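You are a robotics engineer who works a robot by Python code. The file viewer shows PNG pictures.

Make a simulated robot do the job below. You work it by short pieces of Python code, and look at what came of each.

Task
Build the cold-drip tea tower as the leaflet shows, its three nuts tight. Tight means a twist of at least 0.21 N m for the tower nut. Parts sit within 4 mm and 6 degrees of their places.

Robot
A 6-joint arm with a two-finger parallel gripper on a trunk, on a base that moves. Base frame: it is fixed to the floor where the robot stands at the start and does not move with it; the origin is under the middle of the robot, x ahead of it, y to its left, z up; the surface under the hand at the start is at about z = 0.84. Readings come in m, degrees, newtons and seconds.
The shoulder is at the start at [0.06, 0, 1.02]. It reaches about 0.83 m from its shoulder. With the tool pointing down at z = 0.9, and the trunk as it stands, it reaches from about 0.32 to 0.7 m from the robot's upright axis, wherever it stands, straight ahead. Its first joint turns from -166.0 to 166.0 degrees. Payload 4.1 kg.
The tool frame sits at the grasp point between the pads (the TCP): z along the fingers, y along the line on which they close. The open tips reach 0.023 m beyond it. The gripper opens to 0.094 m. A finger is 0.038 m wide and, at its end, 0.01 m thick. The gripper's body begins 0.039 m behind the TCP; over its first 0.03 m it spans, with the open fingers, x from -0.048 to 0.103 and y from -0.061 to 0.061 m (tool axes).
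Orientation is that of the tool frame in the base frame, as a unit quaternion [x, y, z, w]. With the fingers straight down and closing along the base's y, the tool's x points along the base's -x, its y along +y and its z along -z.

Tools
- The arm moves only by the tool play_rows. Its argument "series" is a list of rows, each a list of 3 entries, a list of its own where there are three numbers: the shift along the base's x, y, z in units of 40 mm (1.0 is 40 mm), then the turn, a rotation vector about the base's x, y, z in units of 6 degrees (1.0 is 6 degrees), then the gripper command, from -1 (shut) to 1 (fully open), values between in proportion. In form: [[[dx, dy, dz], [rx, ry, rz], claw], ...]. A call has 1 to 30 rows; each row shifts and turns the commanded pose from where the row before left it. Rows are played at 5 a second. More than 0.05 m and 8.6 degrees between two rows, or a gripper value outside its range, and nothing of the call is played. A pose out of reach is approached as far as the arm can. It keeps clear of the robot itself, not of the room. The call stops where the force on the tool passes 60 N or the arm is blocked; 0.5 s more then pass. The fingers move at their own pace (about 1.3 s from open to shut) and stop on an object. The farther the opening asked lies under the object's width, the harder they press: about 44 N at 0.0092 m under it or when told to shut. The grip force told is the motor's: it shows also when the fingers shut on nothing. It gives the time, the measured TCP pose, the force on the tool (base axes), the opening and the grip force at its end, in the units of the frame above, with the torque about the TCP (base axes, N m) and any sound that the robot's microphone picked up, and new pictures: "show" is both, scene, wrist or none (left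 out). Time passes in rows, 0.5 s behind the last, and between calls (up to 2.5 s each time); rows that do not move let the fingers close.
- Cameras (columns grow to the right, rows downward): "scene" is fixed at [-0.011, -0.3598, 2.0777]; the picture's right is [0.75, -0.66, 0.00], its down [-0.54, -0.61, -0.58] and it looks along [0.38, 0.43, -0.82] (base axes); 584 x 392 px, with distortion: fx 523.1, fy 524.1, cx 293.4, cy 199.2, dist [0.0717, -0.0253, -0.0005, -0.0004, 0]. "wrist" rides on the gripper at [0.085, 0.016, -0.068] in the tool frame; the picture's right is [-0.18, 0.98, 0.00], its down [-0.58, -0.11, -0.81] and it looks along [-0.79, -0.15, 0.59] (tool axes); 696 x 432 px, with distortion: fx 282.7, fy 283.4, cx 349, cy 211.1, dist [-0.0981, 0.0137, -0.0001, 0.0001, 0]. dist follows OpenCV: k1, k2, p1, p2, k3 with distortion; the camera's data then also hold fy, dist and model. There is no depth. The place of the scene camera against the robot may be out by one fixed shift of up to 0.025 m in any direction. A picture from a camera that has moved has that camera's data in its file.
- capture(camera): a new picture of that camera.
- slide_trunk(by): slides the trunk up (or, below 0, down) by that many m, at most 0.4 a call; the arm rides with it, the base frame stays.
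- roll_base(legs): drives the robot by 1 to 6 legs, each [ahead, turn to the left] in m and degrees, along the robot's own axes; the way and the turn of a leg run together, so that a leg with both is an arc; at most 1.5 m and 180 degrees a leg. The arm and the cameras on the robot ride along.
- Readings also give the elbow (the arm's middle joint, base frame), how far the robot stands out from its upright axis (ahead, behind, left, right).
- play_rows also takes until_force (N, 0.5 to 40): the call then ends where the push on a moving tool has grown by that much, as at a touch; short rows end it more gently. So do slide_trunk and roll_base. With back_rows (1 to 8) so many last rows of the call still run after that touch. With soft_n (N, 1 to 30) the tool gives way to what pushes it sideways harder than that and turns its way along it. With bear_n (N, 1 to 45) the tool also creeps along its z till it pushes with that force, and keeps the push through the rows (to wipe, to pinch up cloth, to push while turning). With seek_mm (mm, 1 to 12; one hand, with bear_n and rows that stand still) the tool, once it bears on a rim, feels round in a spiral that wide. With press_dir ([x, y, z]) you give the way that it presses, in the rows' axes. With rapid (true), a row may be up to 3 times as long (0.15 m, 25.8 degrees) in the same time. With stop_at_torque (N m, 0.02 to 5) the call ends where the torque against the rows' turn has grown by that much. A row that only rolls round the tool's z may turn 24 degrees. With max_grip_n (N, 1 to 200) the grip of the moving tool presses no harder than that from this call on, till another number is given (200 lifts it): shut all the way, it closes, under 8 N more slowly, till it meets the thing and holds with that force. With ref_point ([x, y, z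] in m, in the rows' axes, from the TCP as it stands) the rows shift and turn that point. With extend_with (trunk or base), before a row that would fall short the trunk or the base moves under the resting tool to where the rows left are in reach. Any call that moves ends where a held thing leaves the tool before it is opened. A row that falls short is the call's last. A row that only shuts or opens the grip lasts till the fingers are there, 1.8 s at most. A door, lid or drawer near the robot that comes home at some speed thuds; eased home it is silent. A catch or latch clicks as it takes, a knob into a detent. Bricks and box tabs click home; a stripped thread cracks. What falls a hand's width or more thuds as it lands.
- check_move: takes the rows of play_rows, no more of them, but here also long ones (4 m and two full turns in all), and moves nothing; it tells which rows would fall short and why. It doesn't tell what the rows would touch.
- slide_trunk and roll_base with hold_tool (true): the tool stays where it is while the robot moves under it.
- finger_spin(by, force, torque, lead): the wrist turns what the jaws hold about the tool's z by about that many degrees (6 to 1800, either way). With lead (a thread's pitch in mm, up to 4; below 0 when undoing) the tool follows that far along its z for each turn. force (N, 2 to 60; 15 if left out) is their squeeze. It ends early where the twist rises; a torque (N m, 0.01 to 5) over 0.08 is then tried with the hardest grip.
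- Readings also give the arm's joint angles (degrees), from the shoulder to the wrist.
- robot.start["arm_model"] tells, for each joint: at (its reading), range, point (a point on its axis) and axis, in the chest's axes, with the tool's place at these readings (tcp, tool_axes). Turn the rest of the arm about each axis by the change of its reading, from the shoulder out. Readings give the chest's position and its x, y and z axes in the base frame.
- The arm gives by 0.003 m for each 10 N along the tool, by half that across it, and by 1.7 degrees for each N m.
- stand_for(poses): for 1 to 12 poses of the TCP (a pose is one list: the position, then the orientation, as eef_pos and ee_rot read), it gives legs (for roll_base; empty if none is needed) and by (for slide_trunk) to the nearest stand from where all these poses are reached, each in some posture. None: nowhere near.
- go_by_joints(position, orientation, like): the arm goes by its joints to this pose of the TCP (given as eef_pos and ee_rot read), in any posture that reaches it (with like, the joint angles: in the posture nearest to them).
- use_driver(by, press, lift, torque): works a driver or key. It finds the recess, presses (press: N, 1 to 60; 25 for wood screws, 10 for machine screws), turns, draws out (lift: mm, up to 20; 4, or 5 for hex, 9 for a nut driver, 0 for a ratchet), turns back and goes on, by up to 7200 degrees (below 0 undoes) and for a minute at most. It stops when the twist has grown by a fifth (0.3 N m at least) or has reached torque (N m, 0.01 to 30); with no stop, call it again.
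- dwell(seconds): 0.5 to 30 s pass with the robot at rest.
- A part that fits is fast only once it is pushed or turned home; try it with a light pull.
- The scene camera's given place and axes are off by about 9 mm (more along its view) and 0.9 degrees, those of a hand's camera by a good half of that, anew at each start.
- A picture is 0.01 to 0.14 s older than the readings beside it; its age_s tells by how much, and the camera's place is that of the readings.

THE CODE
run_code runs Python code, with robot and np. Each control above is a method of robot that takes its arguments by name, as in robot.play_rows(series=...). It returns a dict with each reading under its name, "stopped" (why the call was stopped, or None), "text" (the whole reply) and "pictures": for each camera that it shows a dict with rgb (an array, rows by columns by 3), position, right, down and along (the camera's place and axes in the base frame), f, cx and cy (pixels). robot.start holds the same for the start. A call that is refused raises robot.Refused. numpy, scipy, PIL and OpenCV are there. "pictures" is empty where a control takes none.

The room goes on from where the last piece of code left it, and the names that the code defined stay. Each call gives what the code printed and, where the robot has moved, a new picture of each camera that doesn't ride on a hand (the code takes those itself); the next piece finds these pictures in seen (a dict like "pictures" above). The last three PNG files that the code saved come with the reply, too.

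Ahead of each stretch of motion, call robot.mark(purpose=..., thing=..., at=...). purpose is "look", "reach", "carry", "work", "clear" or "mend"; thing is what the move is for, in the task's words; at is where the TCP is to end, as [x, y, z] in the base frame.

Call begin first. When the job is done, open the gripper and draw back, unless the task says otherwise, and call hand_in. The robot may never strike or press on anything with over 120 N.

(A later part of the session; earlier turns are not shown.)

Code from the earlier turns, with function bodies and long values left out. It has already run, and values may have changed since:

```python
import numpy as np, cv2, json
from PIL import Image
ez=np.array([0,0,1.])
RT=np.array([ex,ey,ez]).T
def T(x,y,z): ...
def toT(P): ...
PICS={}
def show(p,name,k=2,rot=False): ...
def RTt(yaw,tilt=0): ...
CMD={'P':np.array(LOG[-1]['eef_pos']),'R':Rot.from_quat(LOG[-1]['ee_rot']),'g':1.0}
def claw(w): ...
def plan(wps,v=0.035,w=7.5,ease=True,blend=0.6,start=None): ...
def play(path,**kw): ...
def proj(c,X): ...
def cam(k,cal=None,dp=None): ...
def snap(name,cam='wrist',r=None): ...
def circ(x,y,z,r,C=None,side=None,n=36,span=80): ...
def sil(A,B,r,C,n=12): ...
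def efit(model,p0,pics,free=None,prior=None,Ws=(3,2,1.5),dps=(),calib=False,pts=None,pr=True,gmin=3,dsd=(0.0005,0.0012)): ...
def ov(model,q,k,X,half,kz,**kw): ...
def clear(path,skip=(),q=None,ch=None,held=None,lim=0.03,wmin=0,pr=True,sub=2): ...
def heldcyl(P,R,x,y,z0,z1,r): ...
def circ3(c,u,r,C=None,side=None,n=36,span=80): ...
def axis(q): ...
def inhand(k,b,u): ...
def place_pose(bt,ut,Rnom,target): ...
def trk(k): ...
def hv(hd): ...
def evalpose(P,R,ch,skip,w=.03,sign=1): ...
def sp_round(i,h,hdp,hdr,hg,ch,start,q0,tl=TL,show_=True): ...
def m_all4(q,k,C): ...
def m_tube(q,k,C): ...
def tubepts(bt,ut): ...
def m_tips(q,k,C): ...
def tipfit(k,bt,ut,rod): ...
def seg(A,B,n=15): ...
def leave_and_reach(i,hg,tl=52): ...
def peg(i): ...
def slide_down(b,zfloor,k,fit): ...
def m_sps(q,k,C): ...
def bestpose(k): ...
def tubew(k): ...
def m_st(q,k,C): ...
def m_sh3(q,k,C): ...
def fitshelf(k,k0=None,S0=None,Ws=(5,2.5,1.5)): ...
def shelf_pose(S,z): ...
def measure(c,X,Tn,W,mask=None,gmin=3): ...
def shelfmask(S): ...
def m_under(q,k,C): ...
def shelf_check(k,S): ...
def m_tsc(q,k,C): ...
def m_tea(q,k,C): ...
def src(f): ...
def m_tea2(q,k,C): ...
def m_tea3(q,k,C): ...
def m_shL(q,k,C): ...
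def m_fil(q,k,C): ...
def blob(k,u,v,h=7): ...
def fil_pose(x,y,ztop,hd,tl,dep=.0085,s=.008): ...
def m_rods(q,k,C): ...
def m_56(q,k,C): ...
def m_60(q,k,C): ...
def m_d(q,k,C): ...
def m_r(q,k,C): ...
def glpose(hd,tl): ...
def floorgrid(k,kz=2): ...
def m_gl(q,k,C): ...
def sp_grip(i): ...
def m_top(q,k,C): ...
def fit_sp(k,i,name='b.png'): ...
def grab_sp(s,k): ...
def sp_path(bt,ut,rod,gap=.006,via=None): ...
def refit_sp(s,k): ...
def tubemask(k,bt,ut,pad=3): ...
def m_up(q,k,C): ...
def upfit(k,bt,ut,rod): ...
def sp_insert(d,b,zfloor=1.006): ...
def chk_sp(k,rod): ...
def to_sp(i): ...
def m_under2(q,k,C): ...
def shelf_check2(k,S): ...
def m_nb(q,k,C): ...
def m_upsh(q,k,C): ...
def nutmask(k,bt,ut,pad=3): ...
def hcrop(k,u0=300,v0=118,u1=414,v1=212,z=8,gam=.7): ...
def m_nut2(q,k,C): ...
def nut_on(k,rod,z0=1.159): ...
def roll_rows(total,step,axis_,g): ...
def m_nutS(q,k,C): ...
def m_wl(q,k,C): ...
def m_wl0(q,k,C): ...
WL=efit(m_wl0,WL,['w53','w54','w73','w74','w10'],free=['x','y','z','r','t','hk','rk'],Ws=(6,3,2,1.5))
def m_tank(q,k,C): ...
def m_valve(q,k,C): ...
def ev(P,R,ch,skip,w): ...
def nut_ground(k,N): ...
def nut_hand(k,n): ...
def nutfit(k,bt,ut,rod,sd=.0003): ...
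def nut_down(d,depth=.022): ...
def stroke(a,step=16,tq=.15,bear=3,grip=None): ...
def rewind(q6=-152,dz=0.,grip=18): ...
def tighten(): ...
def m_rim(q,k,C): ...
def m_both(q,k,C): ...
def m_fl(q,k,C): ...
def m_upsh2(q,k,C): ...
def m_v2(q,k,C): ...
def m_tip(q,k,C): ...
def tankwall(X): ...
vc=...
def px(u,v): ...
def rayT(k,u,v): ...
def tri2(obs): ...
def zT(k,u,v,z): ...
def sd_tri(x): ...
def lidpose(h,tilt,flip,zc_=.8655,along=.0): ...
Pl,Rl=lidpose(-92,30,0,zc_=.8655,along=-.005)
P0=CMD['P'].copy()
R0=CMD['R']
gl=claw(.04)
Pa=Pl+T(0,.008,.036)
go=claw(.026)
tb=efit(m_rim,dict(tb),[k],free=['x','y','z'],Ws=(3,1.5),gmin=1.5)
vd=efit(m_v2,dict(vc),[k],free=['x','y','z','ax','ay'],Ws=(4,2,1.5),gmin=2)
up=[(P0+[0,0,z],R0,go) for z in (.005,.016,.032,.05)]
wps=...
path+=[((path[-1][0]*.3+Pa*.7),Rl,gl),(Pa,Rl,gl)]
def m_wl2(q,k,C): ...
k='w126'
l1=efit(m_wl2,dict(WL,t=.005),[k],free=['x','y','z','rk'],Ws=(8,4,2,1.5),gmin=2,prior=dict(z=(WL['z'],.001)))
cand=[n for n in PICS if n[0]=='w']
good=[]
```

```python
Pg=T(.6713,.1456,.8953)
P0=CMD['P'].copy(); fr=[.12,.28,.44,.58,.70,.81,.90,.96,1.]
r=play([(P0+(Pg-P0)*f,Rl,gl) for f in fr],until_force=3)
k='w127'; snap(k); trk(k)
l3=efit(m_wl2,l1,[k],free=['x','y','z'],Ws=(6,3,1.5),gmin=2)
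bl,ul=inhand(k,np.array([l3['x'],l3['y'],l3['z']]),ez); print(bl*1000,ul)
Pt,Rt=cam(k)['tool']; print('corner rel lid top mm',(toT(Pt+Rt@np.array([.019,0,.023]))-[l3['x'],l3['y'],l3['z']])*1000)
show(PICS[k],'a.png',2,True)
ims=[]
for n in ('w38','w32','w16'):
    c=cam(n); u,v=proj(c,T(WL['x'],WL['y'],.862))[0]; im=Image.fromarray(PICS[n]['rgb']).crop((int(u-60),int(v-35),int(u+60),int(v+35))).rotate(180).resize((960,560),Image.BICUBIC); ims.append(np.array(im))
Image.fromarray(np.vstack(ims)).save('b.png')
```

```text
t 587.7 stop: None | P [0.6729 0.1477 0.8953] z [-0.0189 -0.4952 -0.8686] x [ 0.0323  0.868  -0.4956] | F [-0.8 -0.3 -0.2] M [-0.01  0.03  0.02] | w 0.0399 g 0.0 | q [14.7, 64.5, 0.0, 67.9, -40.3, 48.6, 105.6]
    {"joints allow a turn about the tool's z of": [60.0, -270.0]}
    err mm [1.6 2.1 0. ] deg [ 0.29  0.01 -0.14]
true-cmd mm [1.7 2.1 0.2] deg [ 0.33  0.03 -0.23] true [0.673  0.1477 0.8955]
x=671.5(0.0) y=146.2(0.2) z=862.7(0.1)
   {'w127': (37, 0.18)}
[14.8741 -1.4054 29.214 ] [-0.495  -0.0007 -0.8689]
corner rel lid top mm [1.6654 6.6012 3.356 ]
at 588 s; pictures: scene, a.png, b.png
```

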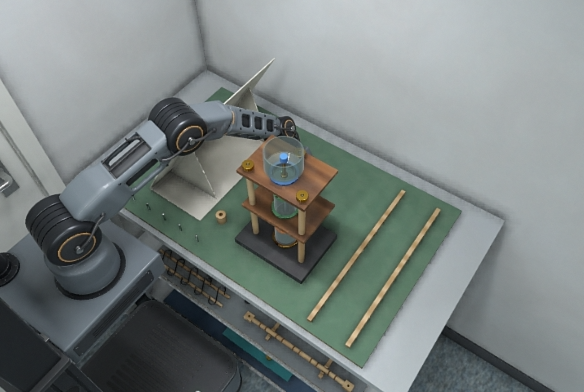

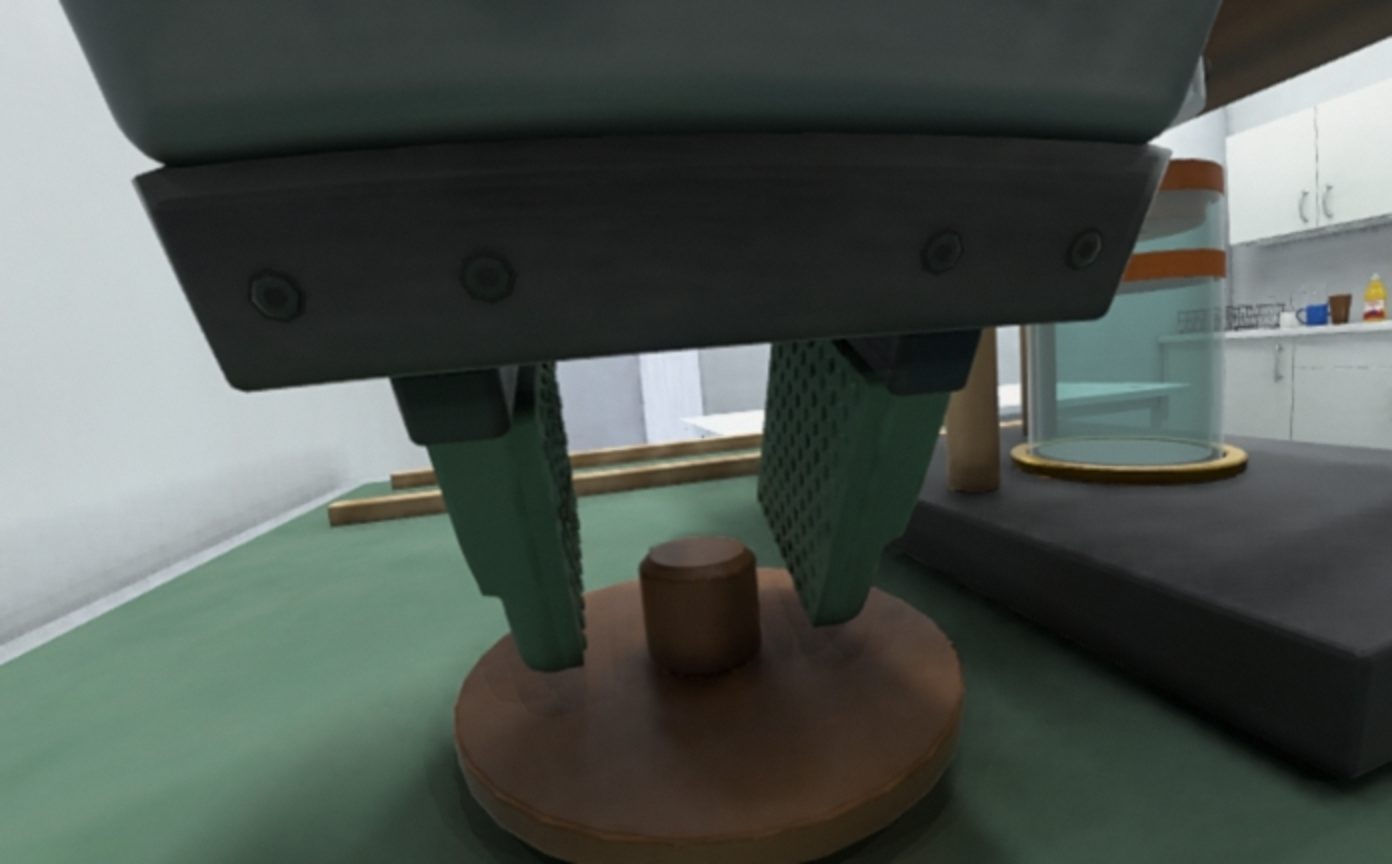

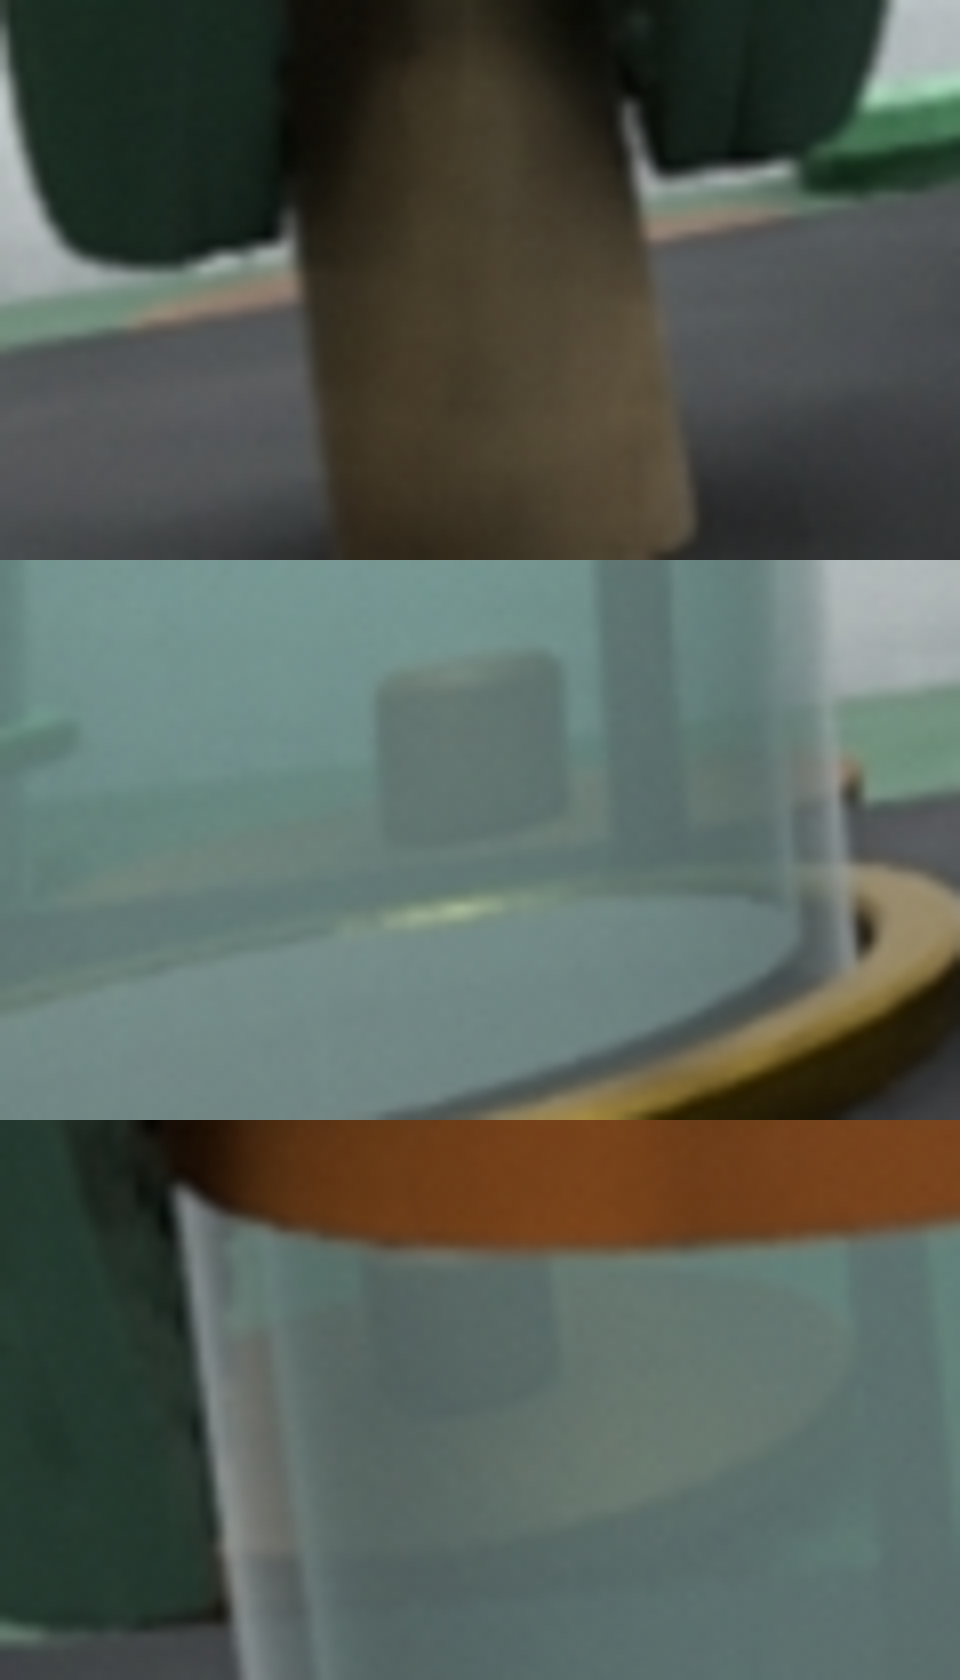

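```python
Pg2=CMD['P']+T(-.0013,-.0022,-.0008)
r=play([(Pg2,Rl,claw(.034)),(Pg2,Rl,-1.),(Pg2,Rl,-1.)],max_grip_n=30)
k='w128'; snap(k); trk(k)
def m_wl3(q,k,C):
    b=np.array([q['x'],q['y'],q['z']]); u=axis(q)
    return [circ3(b,u,q['r'],C,'far',span=100,n=80),circ3(b-q['t']*u,u,q['r'],C,'near',span=65,n=48),circ3(b+q['hk']*u,u,q['rk']-.002,C,'far',span=50,n=16),circ3(b,u,q['rk'],C,'near',span=45,n=12)]
l4=efit(m_wl3,dict(l3,t=.006),['w127'],free=['x','y','z','t','hk'],Ws=(4,2,1.5),gmin=1.5)
l5=efit(m_wl3,l4,[k],free=['x','y','z'],Ws=(5,3,1.5),gmin=1.5)
bl,ul=inhand(k,np.array([l5['x'],l5['y'],l5['z']]),ez); print(bl*1000,ul)
Pt,Rt=cam(k)['tool']; print('corner rel lid top mm',(toT(Pt+Rt@np.array([.019,0,.023]))-[l5['x'],l5['y'],l5['z']])*1000)
ov(m_wl3,l5,k,(WL['x'],WL['y'],.87),150,4,name='a.png')
```

```text
t 589.7 stop: None | P [0.6718 0.1442 0.8944] z [-0.0189 -0.4952 -0.8686] x [ 0.0323  0.868  -0.4956] | F [-0.8  0.4 -0.1] M [-0.02 -0.04  0.01] | w 0.0206 g 27.1 | q [15.0, 64.6, 0.0, 68.1, -40.4, 48.3, 105.4]
    {'mean force': [-0.17, -0.14, -0.15], "joints allow a turn about the tool's z of": [60.0, -270.0]}
    err mm [ 1.8  0.8 -0.1] deg [ 0.29  0.01 -0.14]
true-cmd mm [ 2.2  1.1 -0.3] deg [ 0.37  0.03 -0.14] true [0.6722 0.1445 0.8942]
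x=671.7(0.0) y=146.8(0.1) z=862.8(0.1) t=5.0(0.2) hk=18.2(0.3)
   {'w127': (51, 0.23)}
x=672.5(0.0) y=146.6(0.1) z=862.3(0.0)
   {'w128': (47, 0.29)}
[17.5409  0.2166 26.6447] [-0.4944 -0.0007 -0.8693]
corner rel lid top mm [-0.1001  3.076   2.447 ]
at 590 s; pictures: scene, a.png
```

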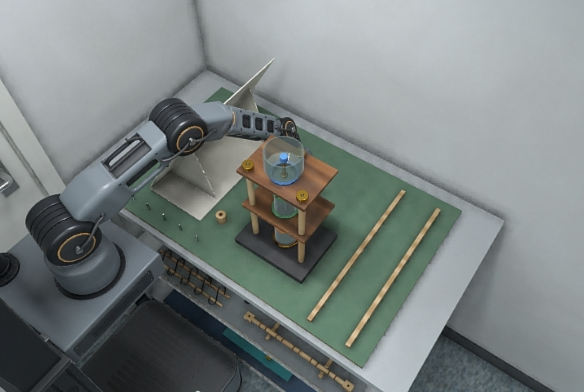

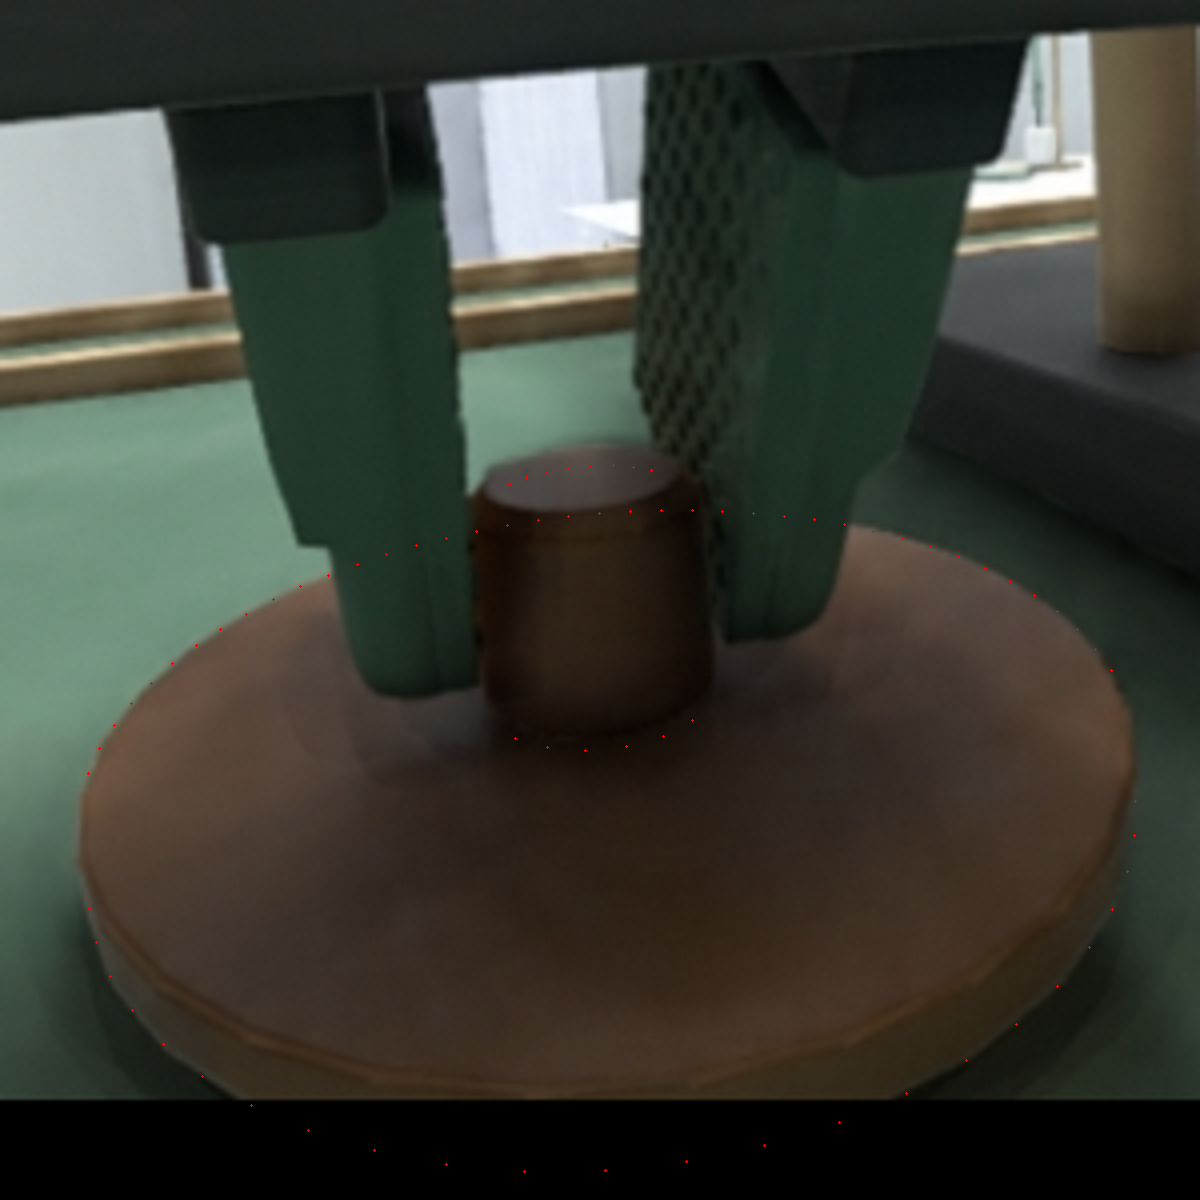

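```python
TKc=np.array([.5076,.0935]); rimz=1.2175
Pt_,Rp=place_pose(bl,ul,Rl,(TKc[0],TKc[1],rimz+.005+.010+.009)); pT=toT(Pt_); print(pT)
robot.mark(purpose='carry',thing='wooden lid',at=[float(v) for v in Pt_-[0,0,.019]])
P0=CMD['P'].copy()
r=play([(P0+T(0,.15*z,z),Rl,-1.) for z in (.004,.013,.026,.04,.048)])
k='w129'; snap(k); trk(k)
Pt,Rt=cam(k)['tool']; b=toT(Pt+Rt@bl)
l5=efit(m_wl3,dict(l5,hk=.0205),['w128'],free=['x','y','z','hk','t'],Ws=(3,1.5),gmin=1.5); bl,ul=inhand('w128',np.array([l5['x'],l5['y'],l5['z']]),ez)
l6=efit(m_wl3,dict(l5,x=b[0],y=b[1],z=b[2]),[k],free=['x','y','z','ax','ay'],Ws=(5,3,1.5),gmin=1.5)
bl2,ul2=inhand(k,np.array([l6['x'],l6['y'],l6['z']]),axis(l6)); print(bl*1000,ul,bl2*1000,ul2)
a=PICS['w128']['rgb'].astype(float);b_=PICS[k]['rgb'].astype(float); Image.fromarray((((a+b_)/2/255)**.7*255).astype('uint8')).rotate(180).resize((1392,864),Image.BICUBIC).save('a.png')
b=toT(CMD['P']+CMD['R'].apply(bl))
held=np.vstack([heldcyl(CMD['P'],CMD['R'],b[0],b[1],b[2]-.005,b[2],.0455),heldcyl(CMD['P'],CMD['R'],b[0],b[1],b[2]-.015,b[2]-.005,.041)])
wps=[(T(.675,.17,1.03),Rl,-1.),(T(.668,.17,1.21),Rl,-1.),(T(.625,.15,1.295),Rl,-1.),(T(pT[0]+.012,pT[1]+.005,1.297),Rp,-1.),(Pt_+[0,0,.008],Rp,-1.),(Pt_,Rp,-1.)]
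path=plan(wps,v=.031); qs,best=clear(path,skip=('lid','knob','tankw'),held=held,lim=.05,sub=3)
```

```text
[0.5073 0.0914 1.2733]
t 591.1 stop: None | P [0.6722 0.1515 0.942 ] z [-0.0189 -0.4952 -0.8686] x [ 0.0323  0.868  -0.4956] | F [ 0.1 -0.8 -0.6] M [-0.   -0.01 -0.01] | w 0.0205 g 26.8 | q [14.2, 58.2, 0.0, 71.0, -38.5, 51.3, 103.2]
    {"joints allow a turn about the tool's z of": [70.0, -270.0]}
    err mm [ 2.2  0.9 -0.5] deg [ 0.29  0.01 -0.14]
true-cmd mm [2.5 1.8 0.2] deg [ 0.31  0.03 -0.15] true [0.6725 0.1524 0.9427]
x=672.5(0.0) y=146.6(0.1) z=862.3(0.0) hk=20.1(0.1) t=5.0(0.2)
   {'w128': (51, 0.3)}
x=672.6(0.0) y=154.2(0.1) z=910.8(0.0) ax=0.1(0.1) ay=0.3(0.2)
   {'w129': (49, 0.14)}
[17.5311  0.2277 26.6535] [-0.4944 -0.0007 -0.8693] [17.3772  0.1126 26.8115] [-0.4925  0.0001 -0.8703]
n 18 maxerr 0.0 qmin [ 12.  11.  59. -38.  52.  72.] qmax [ 27.  56.  89. -28.  84. 103.] maxstep [3. 5. 7. 1. 4. 2.] end [ 27.  11.  89. -29.  70.  73.]
   clear: tank 8@17 held, shU 29@0 arm, shL 34@0 hand
at 591 s; pictures: scene, a.png
```

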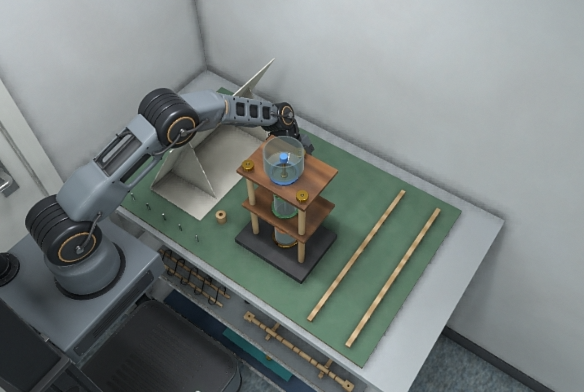

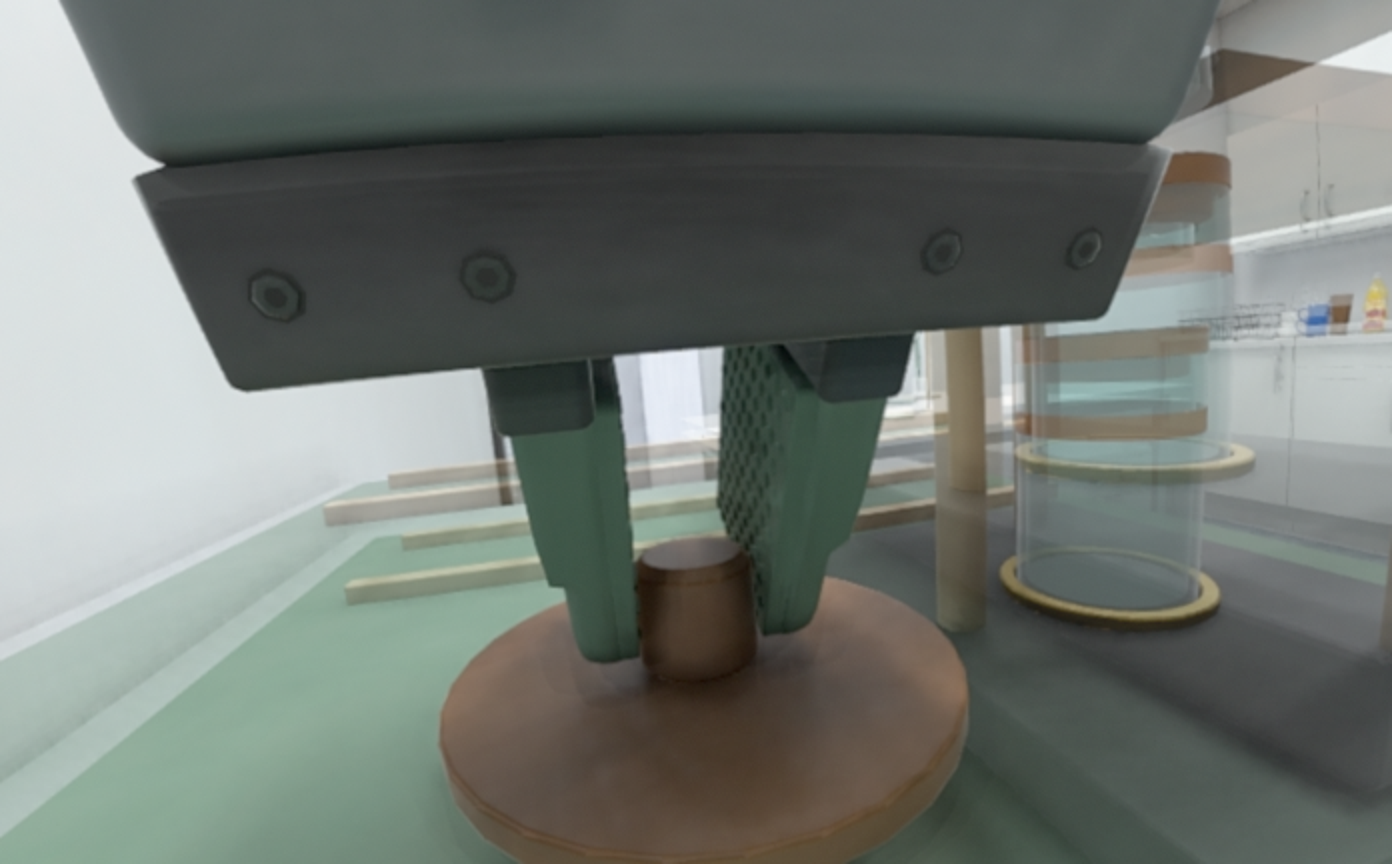

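```python
bl,ul=(bl+bl2)/2,(ul+ul2)/2
r=play(path)
k='w130'; snap(k); trk(k); snap('s130','scene')
Pt,Rt=cam(k)['tool']; b=toT(Pt+Rt@bl); print('lid top centre',b,'axis',toT(Rt@ul))
im=PICS[k]['rgb']; show(PICS[k],'a.png',2,True)
ov(lambda q,k,C:m_rim(tb,k,C)[:1]+sil((tb['x'],tb['y'],1.17),(tb['x'],tb['y'],1.216),.0448,C,14),tb,k,(.508,.0937,1.235),160,4,name='b.png')
Image.fromarray(PICS['s130']['rgb']).crop((235,105,345,215)).resize((1100,1100),Image.BICUBIC).save('c.png')
```

```text
t 595.2 stop: None | P [0.5089 0.0909 1.2734] z [-0.0189 -0.4952 -0.8686] x [ 0.0323  0.868  -0.4956] | F [ 0.  -0.3 -0.6] M [-0.01 -0.03  0.  ] | w 0.0205 g 27.4 | q [27.0, 11.3, 0.0, 88.3, -28.8, 69.8, 73.2]
    {"joints allow a turn about the tool's z of": [100.0, -240.0]}
    err mm [ 1.5 -0.6  0.1] deg [-0.08 -0.01 -0.14]
true-cmd mm [ 1.6  1.  -0.1] deg [-0.05  0.03 -0.21] true [0.5089 0.0924 1.2732]
lid top centre [0.5091 0.0943 1.2413] axis [0.0009 0.0019 1.    ]
at 595 s; pictures: scene, a.png, b.png, c.png
```

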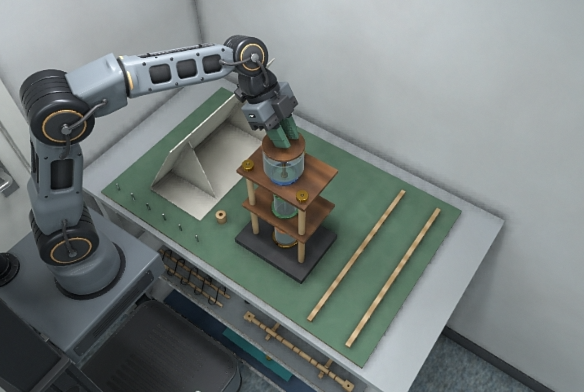

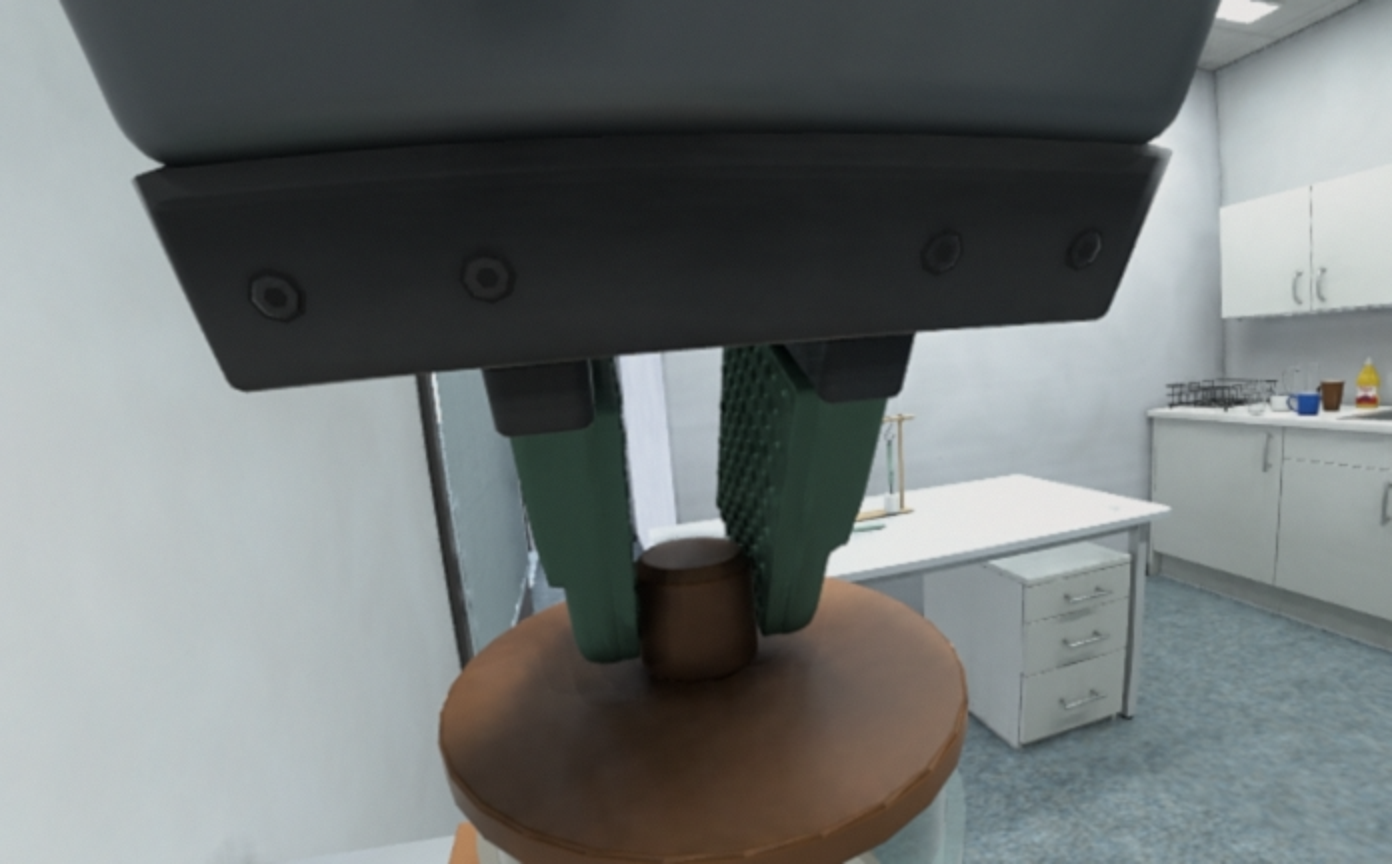

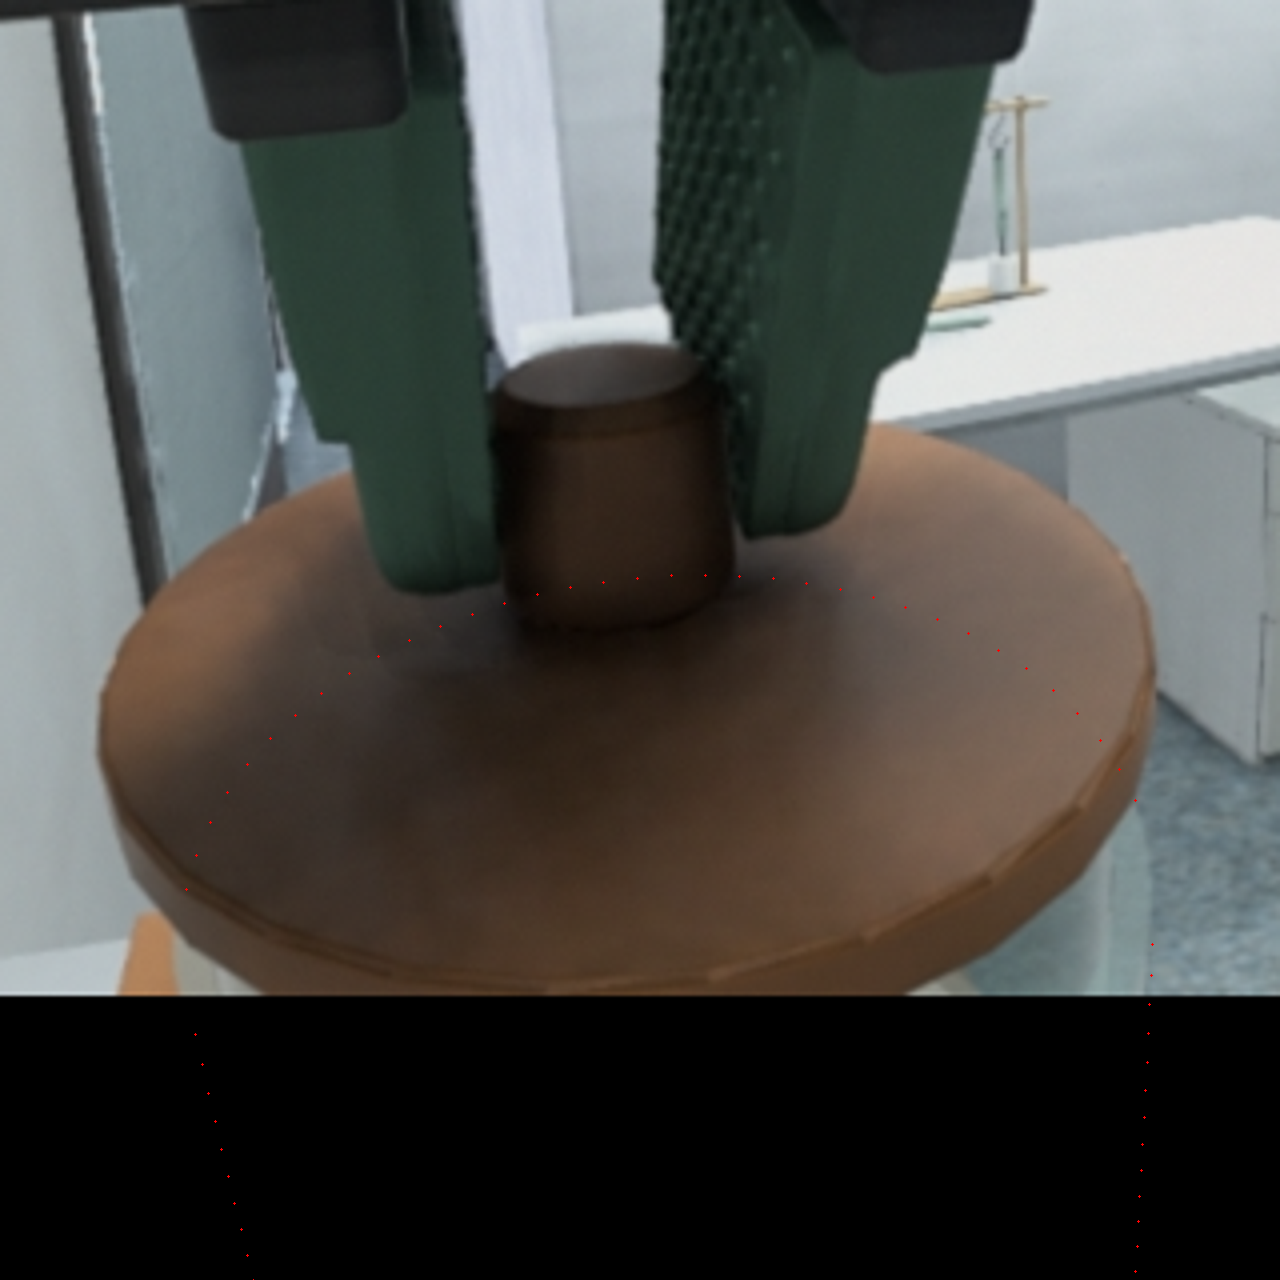

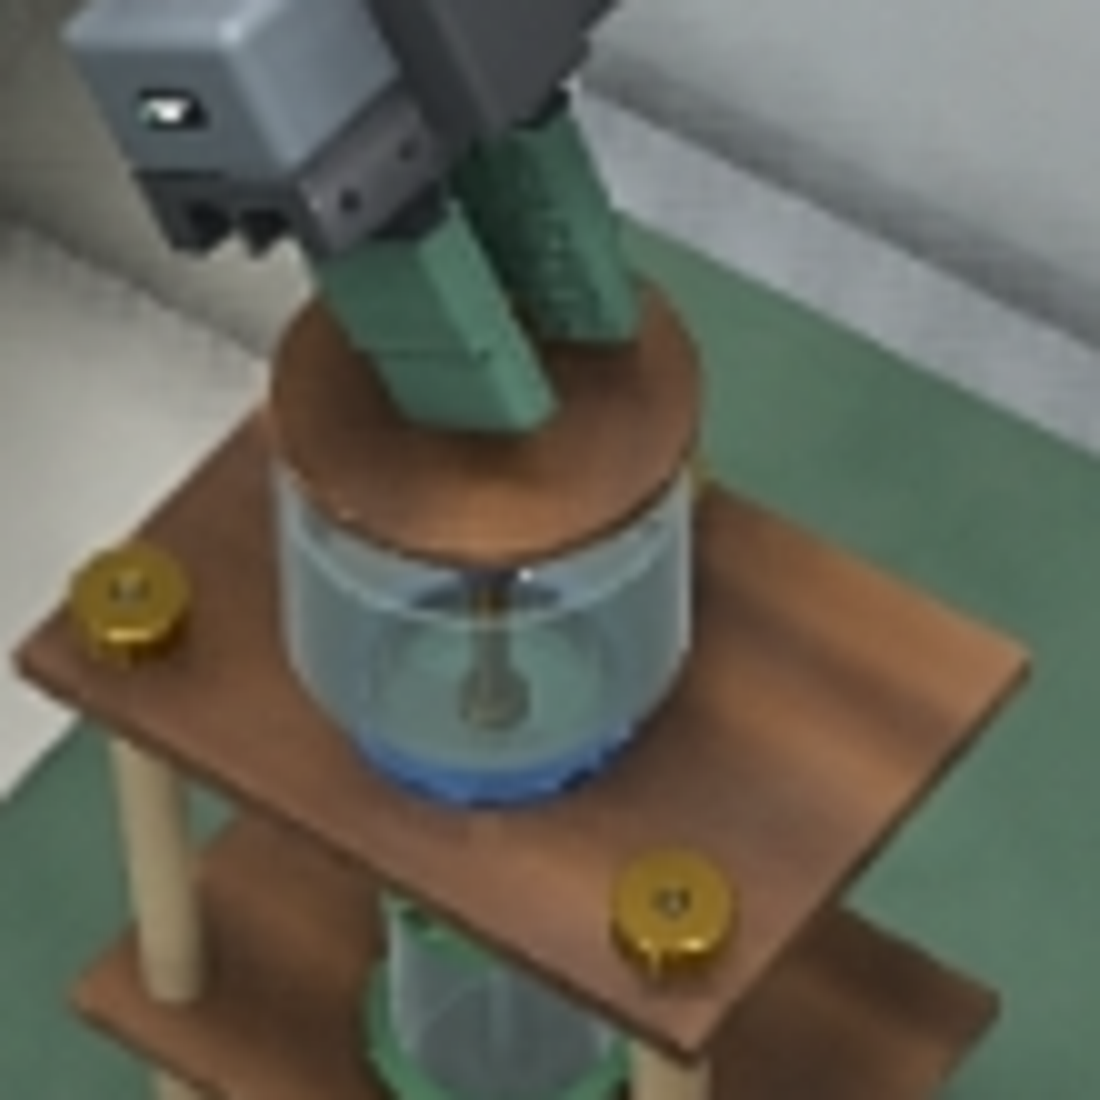

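```python
c=cam(k)
def m_side(q,k,C):
    a=np.radians(np.r_[np.linspace(-25,25,40),np.linspace(155,205,40)])
    X0=np.c_[tb['x']+.0448*np.cos(a),tb['y']+.0448*np.sin(a),np.full(len(a),rimz)]
    uv=proj(c,X0@RT.T); vd=(431.5-uv[:,1])*2; ud=(695.5-uv[:,0])*2
    ok=np.where(ud<700,(vd>842)&(vd<858),(vd>790)&(vd<858)); a=a[ok]
    return [(np.c_[q['x']+.0448*np.cos(a),q['y']+.0448*np.sin(a),np.full(len(a),rimz)],np.c_[-np.sin(a),np.cos(a),0*a])]
ts=efit(m_side,dict(x=.5079,y=.0942),[k],Ws=(3,2,1.5),gmin=1,prior=dict(x=(.5076,.001),y=(.0936,.001)))
l7=efit(m_wl3,dict(l5,x=b[0],y=b[1],z=b[2]),[k],free=['x','y','z'],Ws=(3,1.5),gmin=1.5)
d=np.array([ts['x']-(b[0]+l7['x'])/2,ts['y']-(b[1]+l7['y'])/2]); print('offset mm',d*1000)
if np.abs(d).max()<.003:
    P0=CMD['P'].copy(); dd=T(d[0],d[1],0)
    rows=[(P0+dd*.9+[0,0,-.0015],Rp,-1.)]+[(P0+dd+[0,0,-z],Rp,-1.) for z in (.0045,.007,.009,.011,.0135,.016,.018,.0195,.021,.0225,.024)]
    r=play(rows,until_force=3); print('moved',toT(np.array(r['eef_pos'])-P0))
    k='w131'; snap(k); trk(k); snap('s131','scene')
    Pt,Rt=cam(k)['tool']; b=toT(Pt+Rt@bl); print('lid top centre',b)
    l8=efit(m_wl3,dict(l5,x=b[0],y=b[1],z=b[2]),[k],free=['x','y','z','ax','ay'],Ws=(4,2,1.5),gmin=1.5)
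    show(PICS[k],'a.png',2,True); Image.fromarray(PICS['s131']['rgb']).crop((235,105,345,215)).resize((1100,1100),Image.BICUBIC).save('c.png')
```

```text
x=507.9(0.2) y=93.5(0.9)
   {'w130': (3, 0.14)}
x=509.1(0.0) y=94.2(0.1) z=1241.3(0.0)
   {'w130': (48, 0.17)}
offset mm [-1.2254 -0.72  ]
t 597.1 stop: stopped in row 7: the force on the tool changed by as much as was asked; the commanded pose now lies on the row's line, as far along as the tool got | P [0.5071 0.0918 1.262 ] z [-0.0189 -0.4952 -0.8686] x [ 0.0323  0.868  -0.4956] | F [-0.5 -0.7 -0.2] M [-0.01  0.02  0.  ] | w 0.0205 g 27.2 | q [27.3, 11.3, 0.0, 90.1, -29.1, 68.1, 73.9]
    {"joints allow a turn about the tool's z of": [90.0, -240.0], 'stopped in row 7': "the force on the tool changed by as much as was asked; the commanded pose now lies on the row's line, as far along as the tool got"}
    err mm [0. 0. 0.] deg [0. 0. 0.]
moved [-0.0002  0.0004 -0.0113]
true-cmd mm [0.3 0.4 0.2] deg [ 0.05  0.03 -0.  ] true [0.5074 0.0922 1.2622]
lid top centre [0.5076 0.0941 1.2303]
x=507.6(0.0) y=93.7(0.1) z=1230.3(0.0) ax=0.0(0.1) ay=2.6(0.2)
   {'w131': (48, 0.24)}
at 597 s; pictures: scene, a.png, c.png
```

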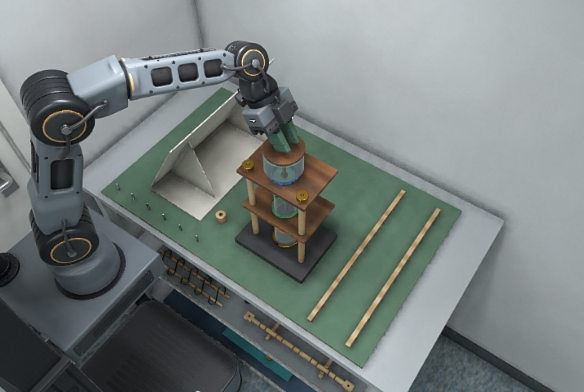

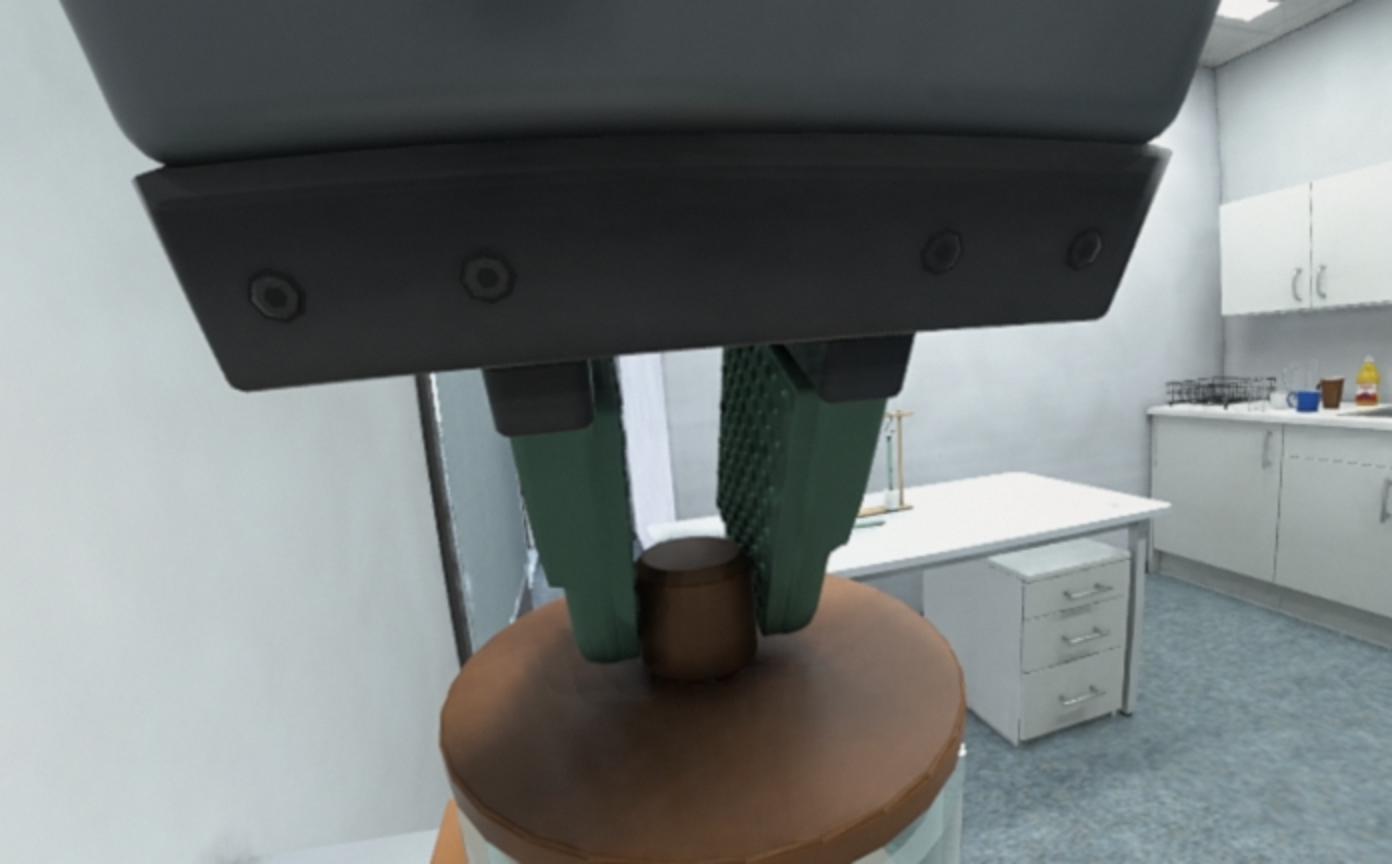

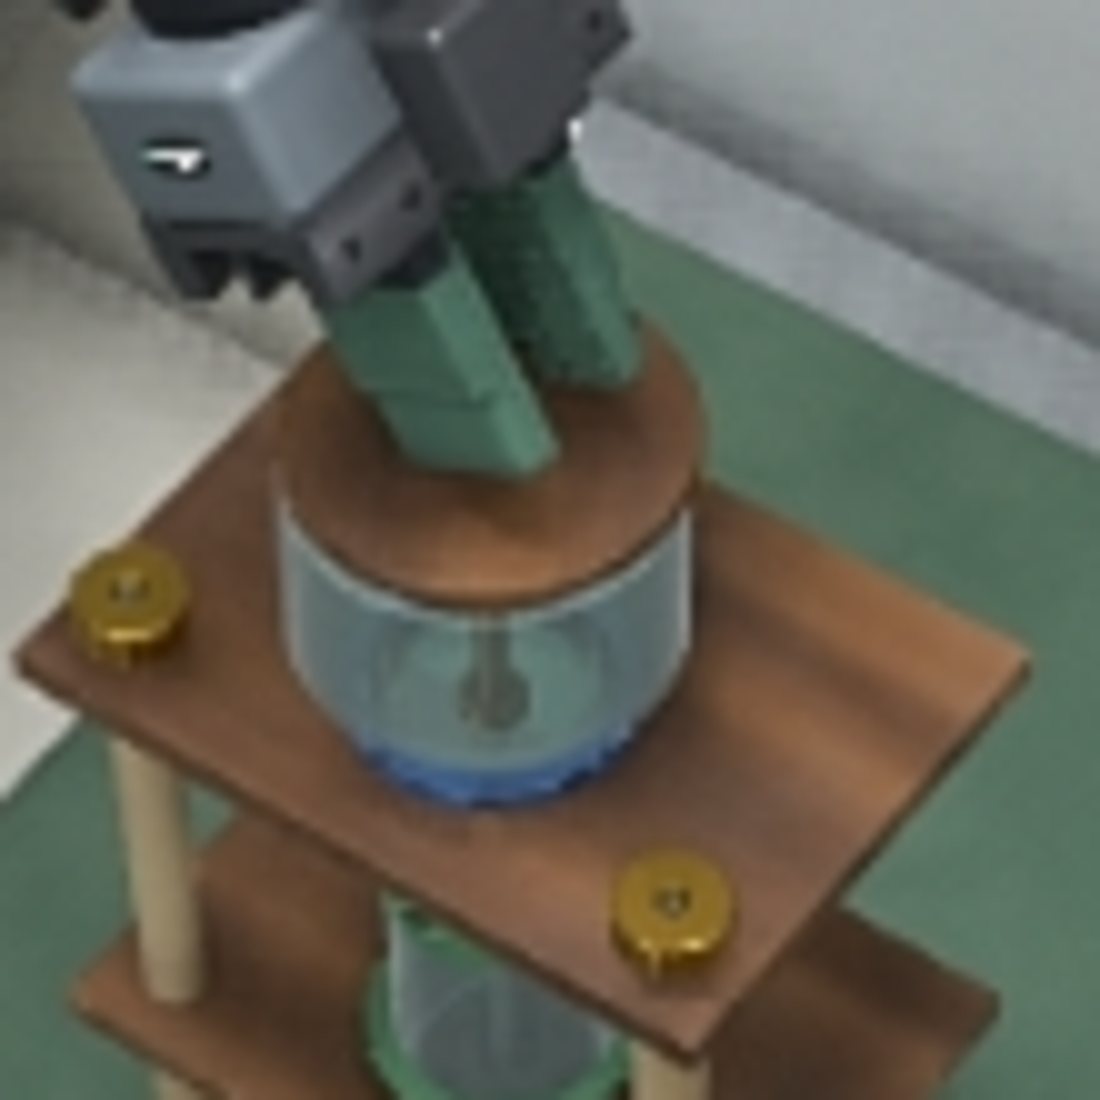

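```python
c=cam('w131')
a=np.array(Image.fromarray(PICS['w131']['rgb']).rotate(180))
def m_side2(q,k,C):
    c=cam(k); a=np.radians(np.r_[np.linspace(-30,40,90),np.linspace(140,210,90)]); out=[]
    for R_,lo,hi in ((.0448,(812 if k=='w131' else 842),(765 if k=='w131' else 800)),):
        X0=np.c_[.5078+R_*np.cos(a),.0945+R_*np.sin(a),np.full(len(a),rimz)]
        uv=proj(c,X0@RT.T); vd=(431.5-uv[:,1])*2; ud=(695.5-uv[:,0])*2
        ok=np.where(ud<700,(vd>lo)&(vd<858),(vd>hi)&(vd<858)); aa=a[ok]
        out.append((np.c_[q['x']+R_*np.cos(aa),q['y']+R_*np.sin(aa),np.full(len(aa),rimz)],np.c_[-np.sin(aa),np.cos(aa),0*aa]))
    return out
for kk in ('w130','w131'):
    ts=efit(m_side2,dict(x=.5078,y=.095),[kk],Ws=(3,2,1.5),gmin=.7)
ov(m_side2,ts,'w131',(.508,.0937,1.225),150,5,name='a.png')
def m_ts(q,k,C): return sil((q['x'],q['y'],1.172),(q['x'],q['y'],1.208),.0448,C,14)+([circ(q['x'],q['y'],rimz,.0433,C,'near',n=30,span=55)] if 0 else [])
def m_ls(q,k,C):
    b=np.array([q['x'],q['y'],q['z']]); cs=circ3(b,ez,.0453,C,'far',span=100,n=60); c=cam(k); uv=proj(c,cs[0]@RT.T); ok=(uv[:,0]>301)|(uv[:,0]<265.5)
    return [(cs[0][ok],cs[1][ok]),circ3(b-[0,0,.005],ez,.0453,C,'near',span=70,n=40)]
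tsn=efit(m_ts,dict(x=.5076,y=.0936),['s130','s131'],Ws=(2,1.5),gmin=1.5,prior=dict(x=(.5076,.001)))
for kk,z in (('s130',1.2413),('s131',1.2303)): ls=efit(m_ls,dict(x=.508,y=.094,z=z),[kk],free=['x','y'],Ws=(2,1.5),gmin=1.5)
ov(lambda q,k,C:m_ls(ls,k,C)+m_ts(tsn,k,C),ls,'s131',(.508,.094,1.2),36,14,name='b.png')
```

```text
x=507.9(0.0) y=93.8(0.1)
   {'w130': (18, 0.06)}
x=507.6(0.0) y=94.6(0.1)
   {'w131': (22, 0.22)}
x=507.6(0.8) y=93.6(0.6)
   {'s130': (28, 0.05), 's131': (28, 0.06)}
Traceback (most recent call last):
  File "code230", line 19, in <module>
    for kk,z in (('s130',1.2413),('s131',1.2303)): ls=efit(m_ls,dict(x=.508,y=.094,z=z),[kk],free=['x','y'],Ws=(2,1.5),gmin=1.5)
                                                      ~~~~^^^^^^^^^^^^^^^^^^^^^^^^^^^^^^^^^^^^^^^^^^^^^^^^^^^^^^^^^^^^^^^^^^^^^^
  File "code19", line 66, in efit
    s=least_squares(f,x,x_scale=0.001,max_nfev=15); x=s.x
  File "code19", line 57, in f
    e=((proj(c,X[ok]@RT.T)-m[ok])*n[ok]).sum(1); out.append(e*w[ok]/0.3); D[k]=(int(ok.sum()),round(float(np.median(np.abs(e))),2) if ok.any() else None)
               ~^^^^
IndexError: boolean index did not match indexed array along axis 0; size of axis is 33 but size of corresponding boolean axis is 34
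at 597 s; pictures: a.png
```

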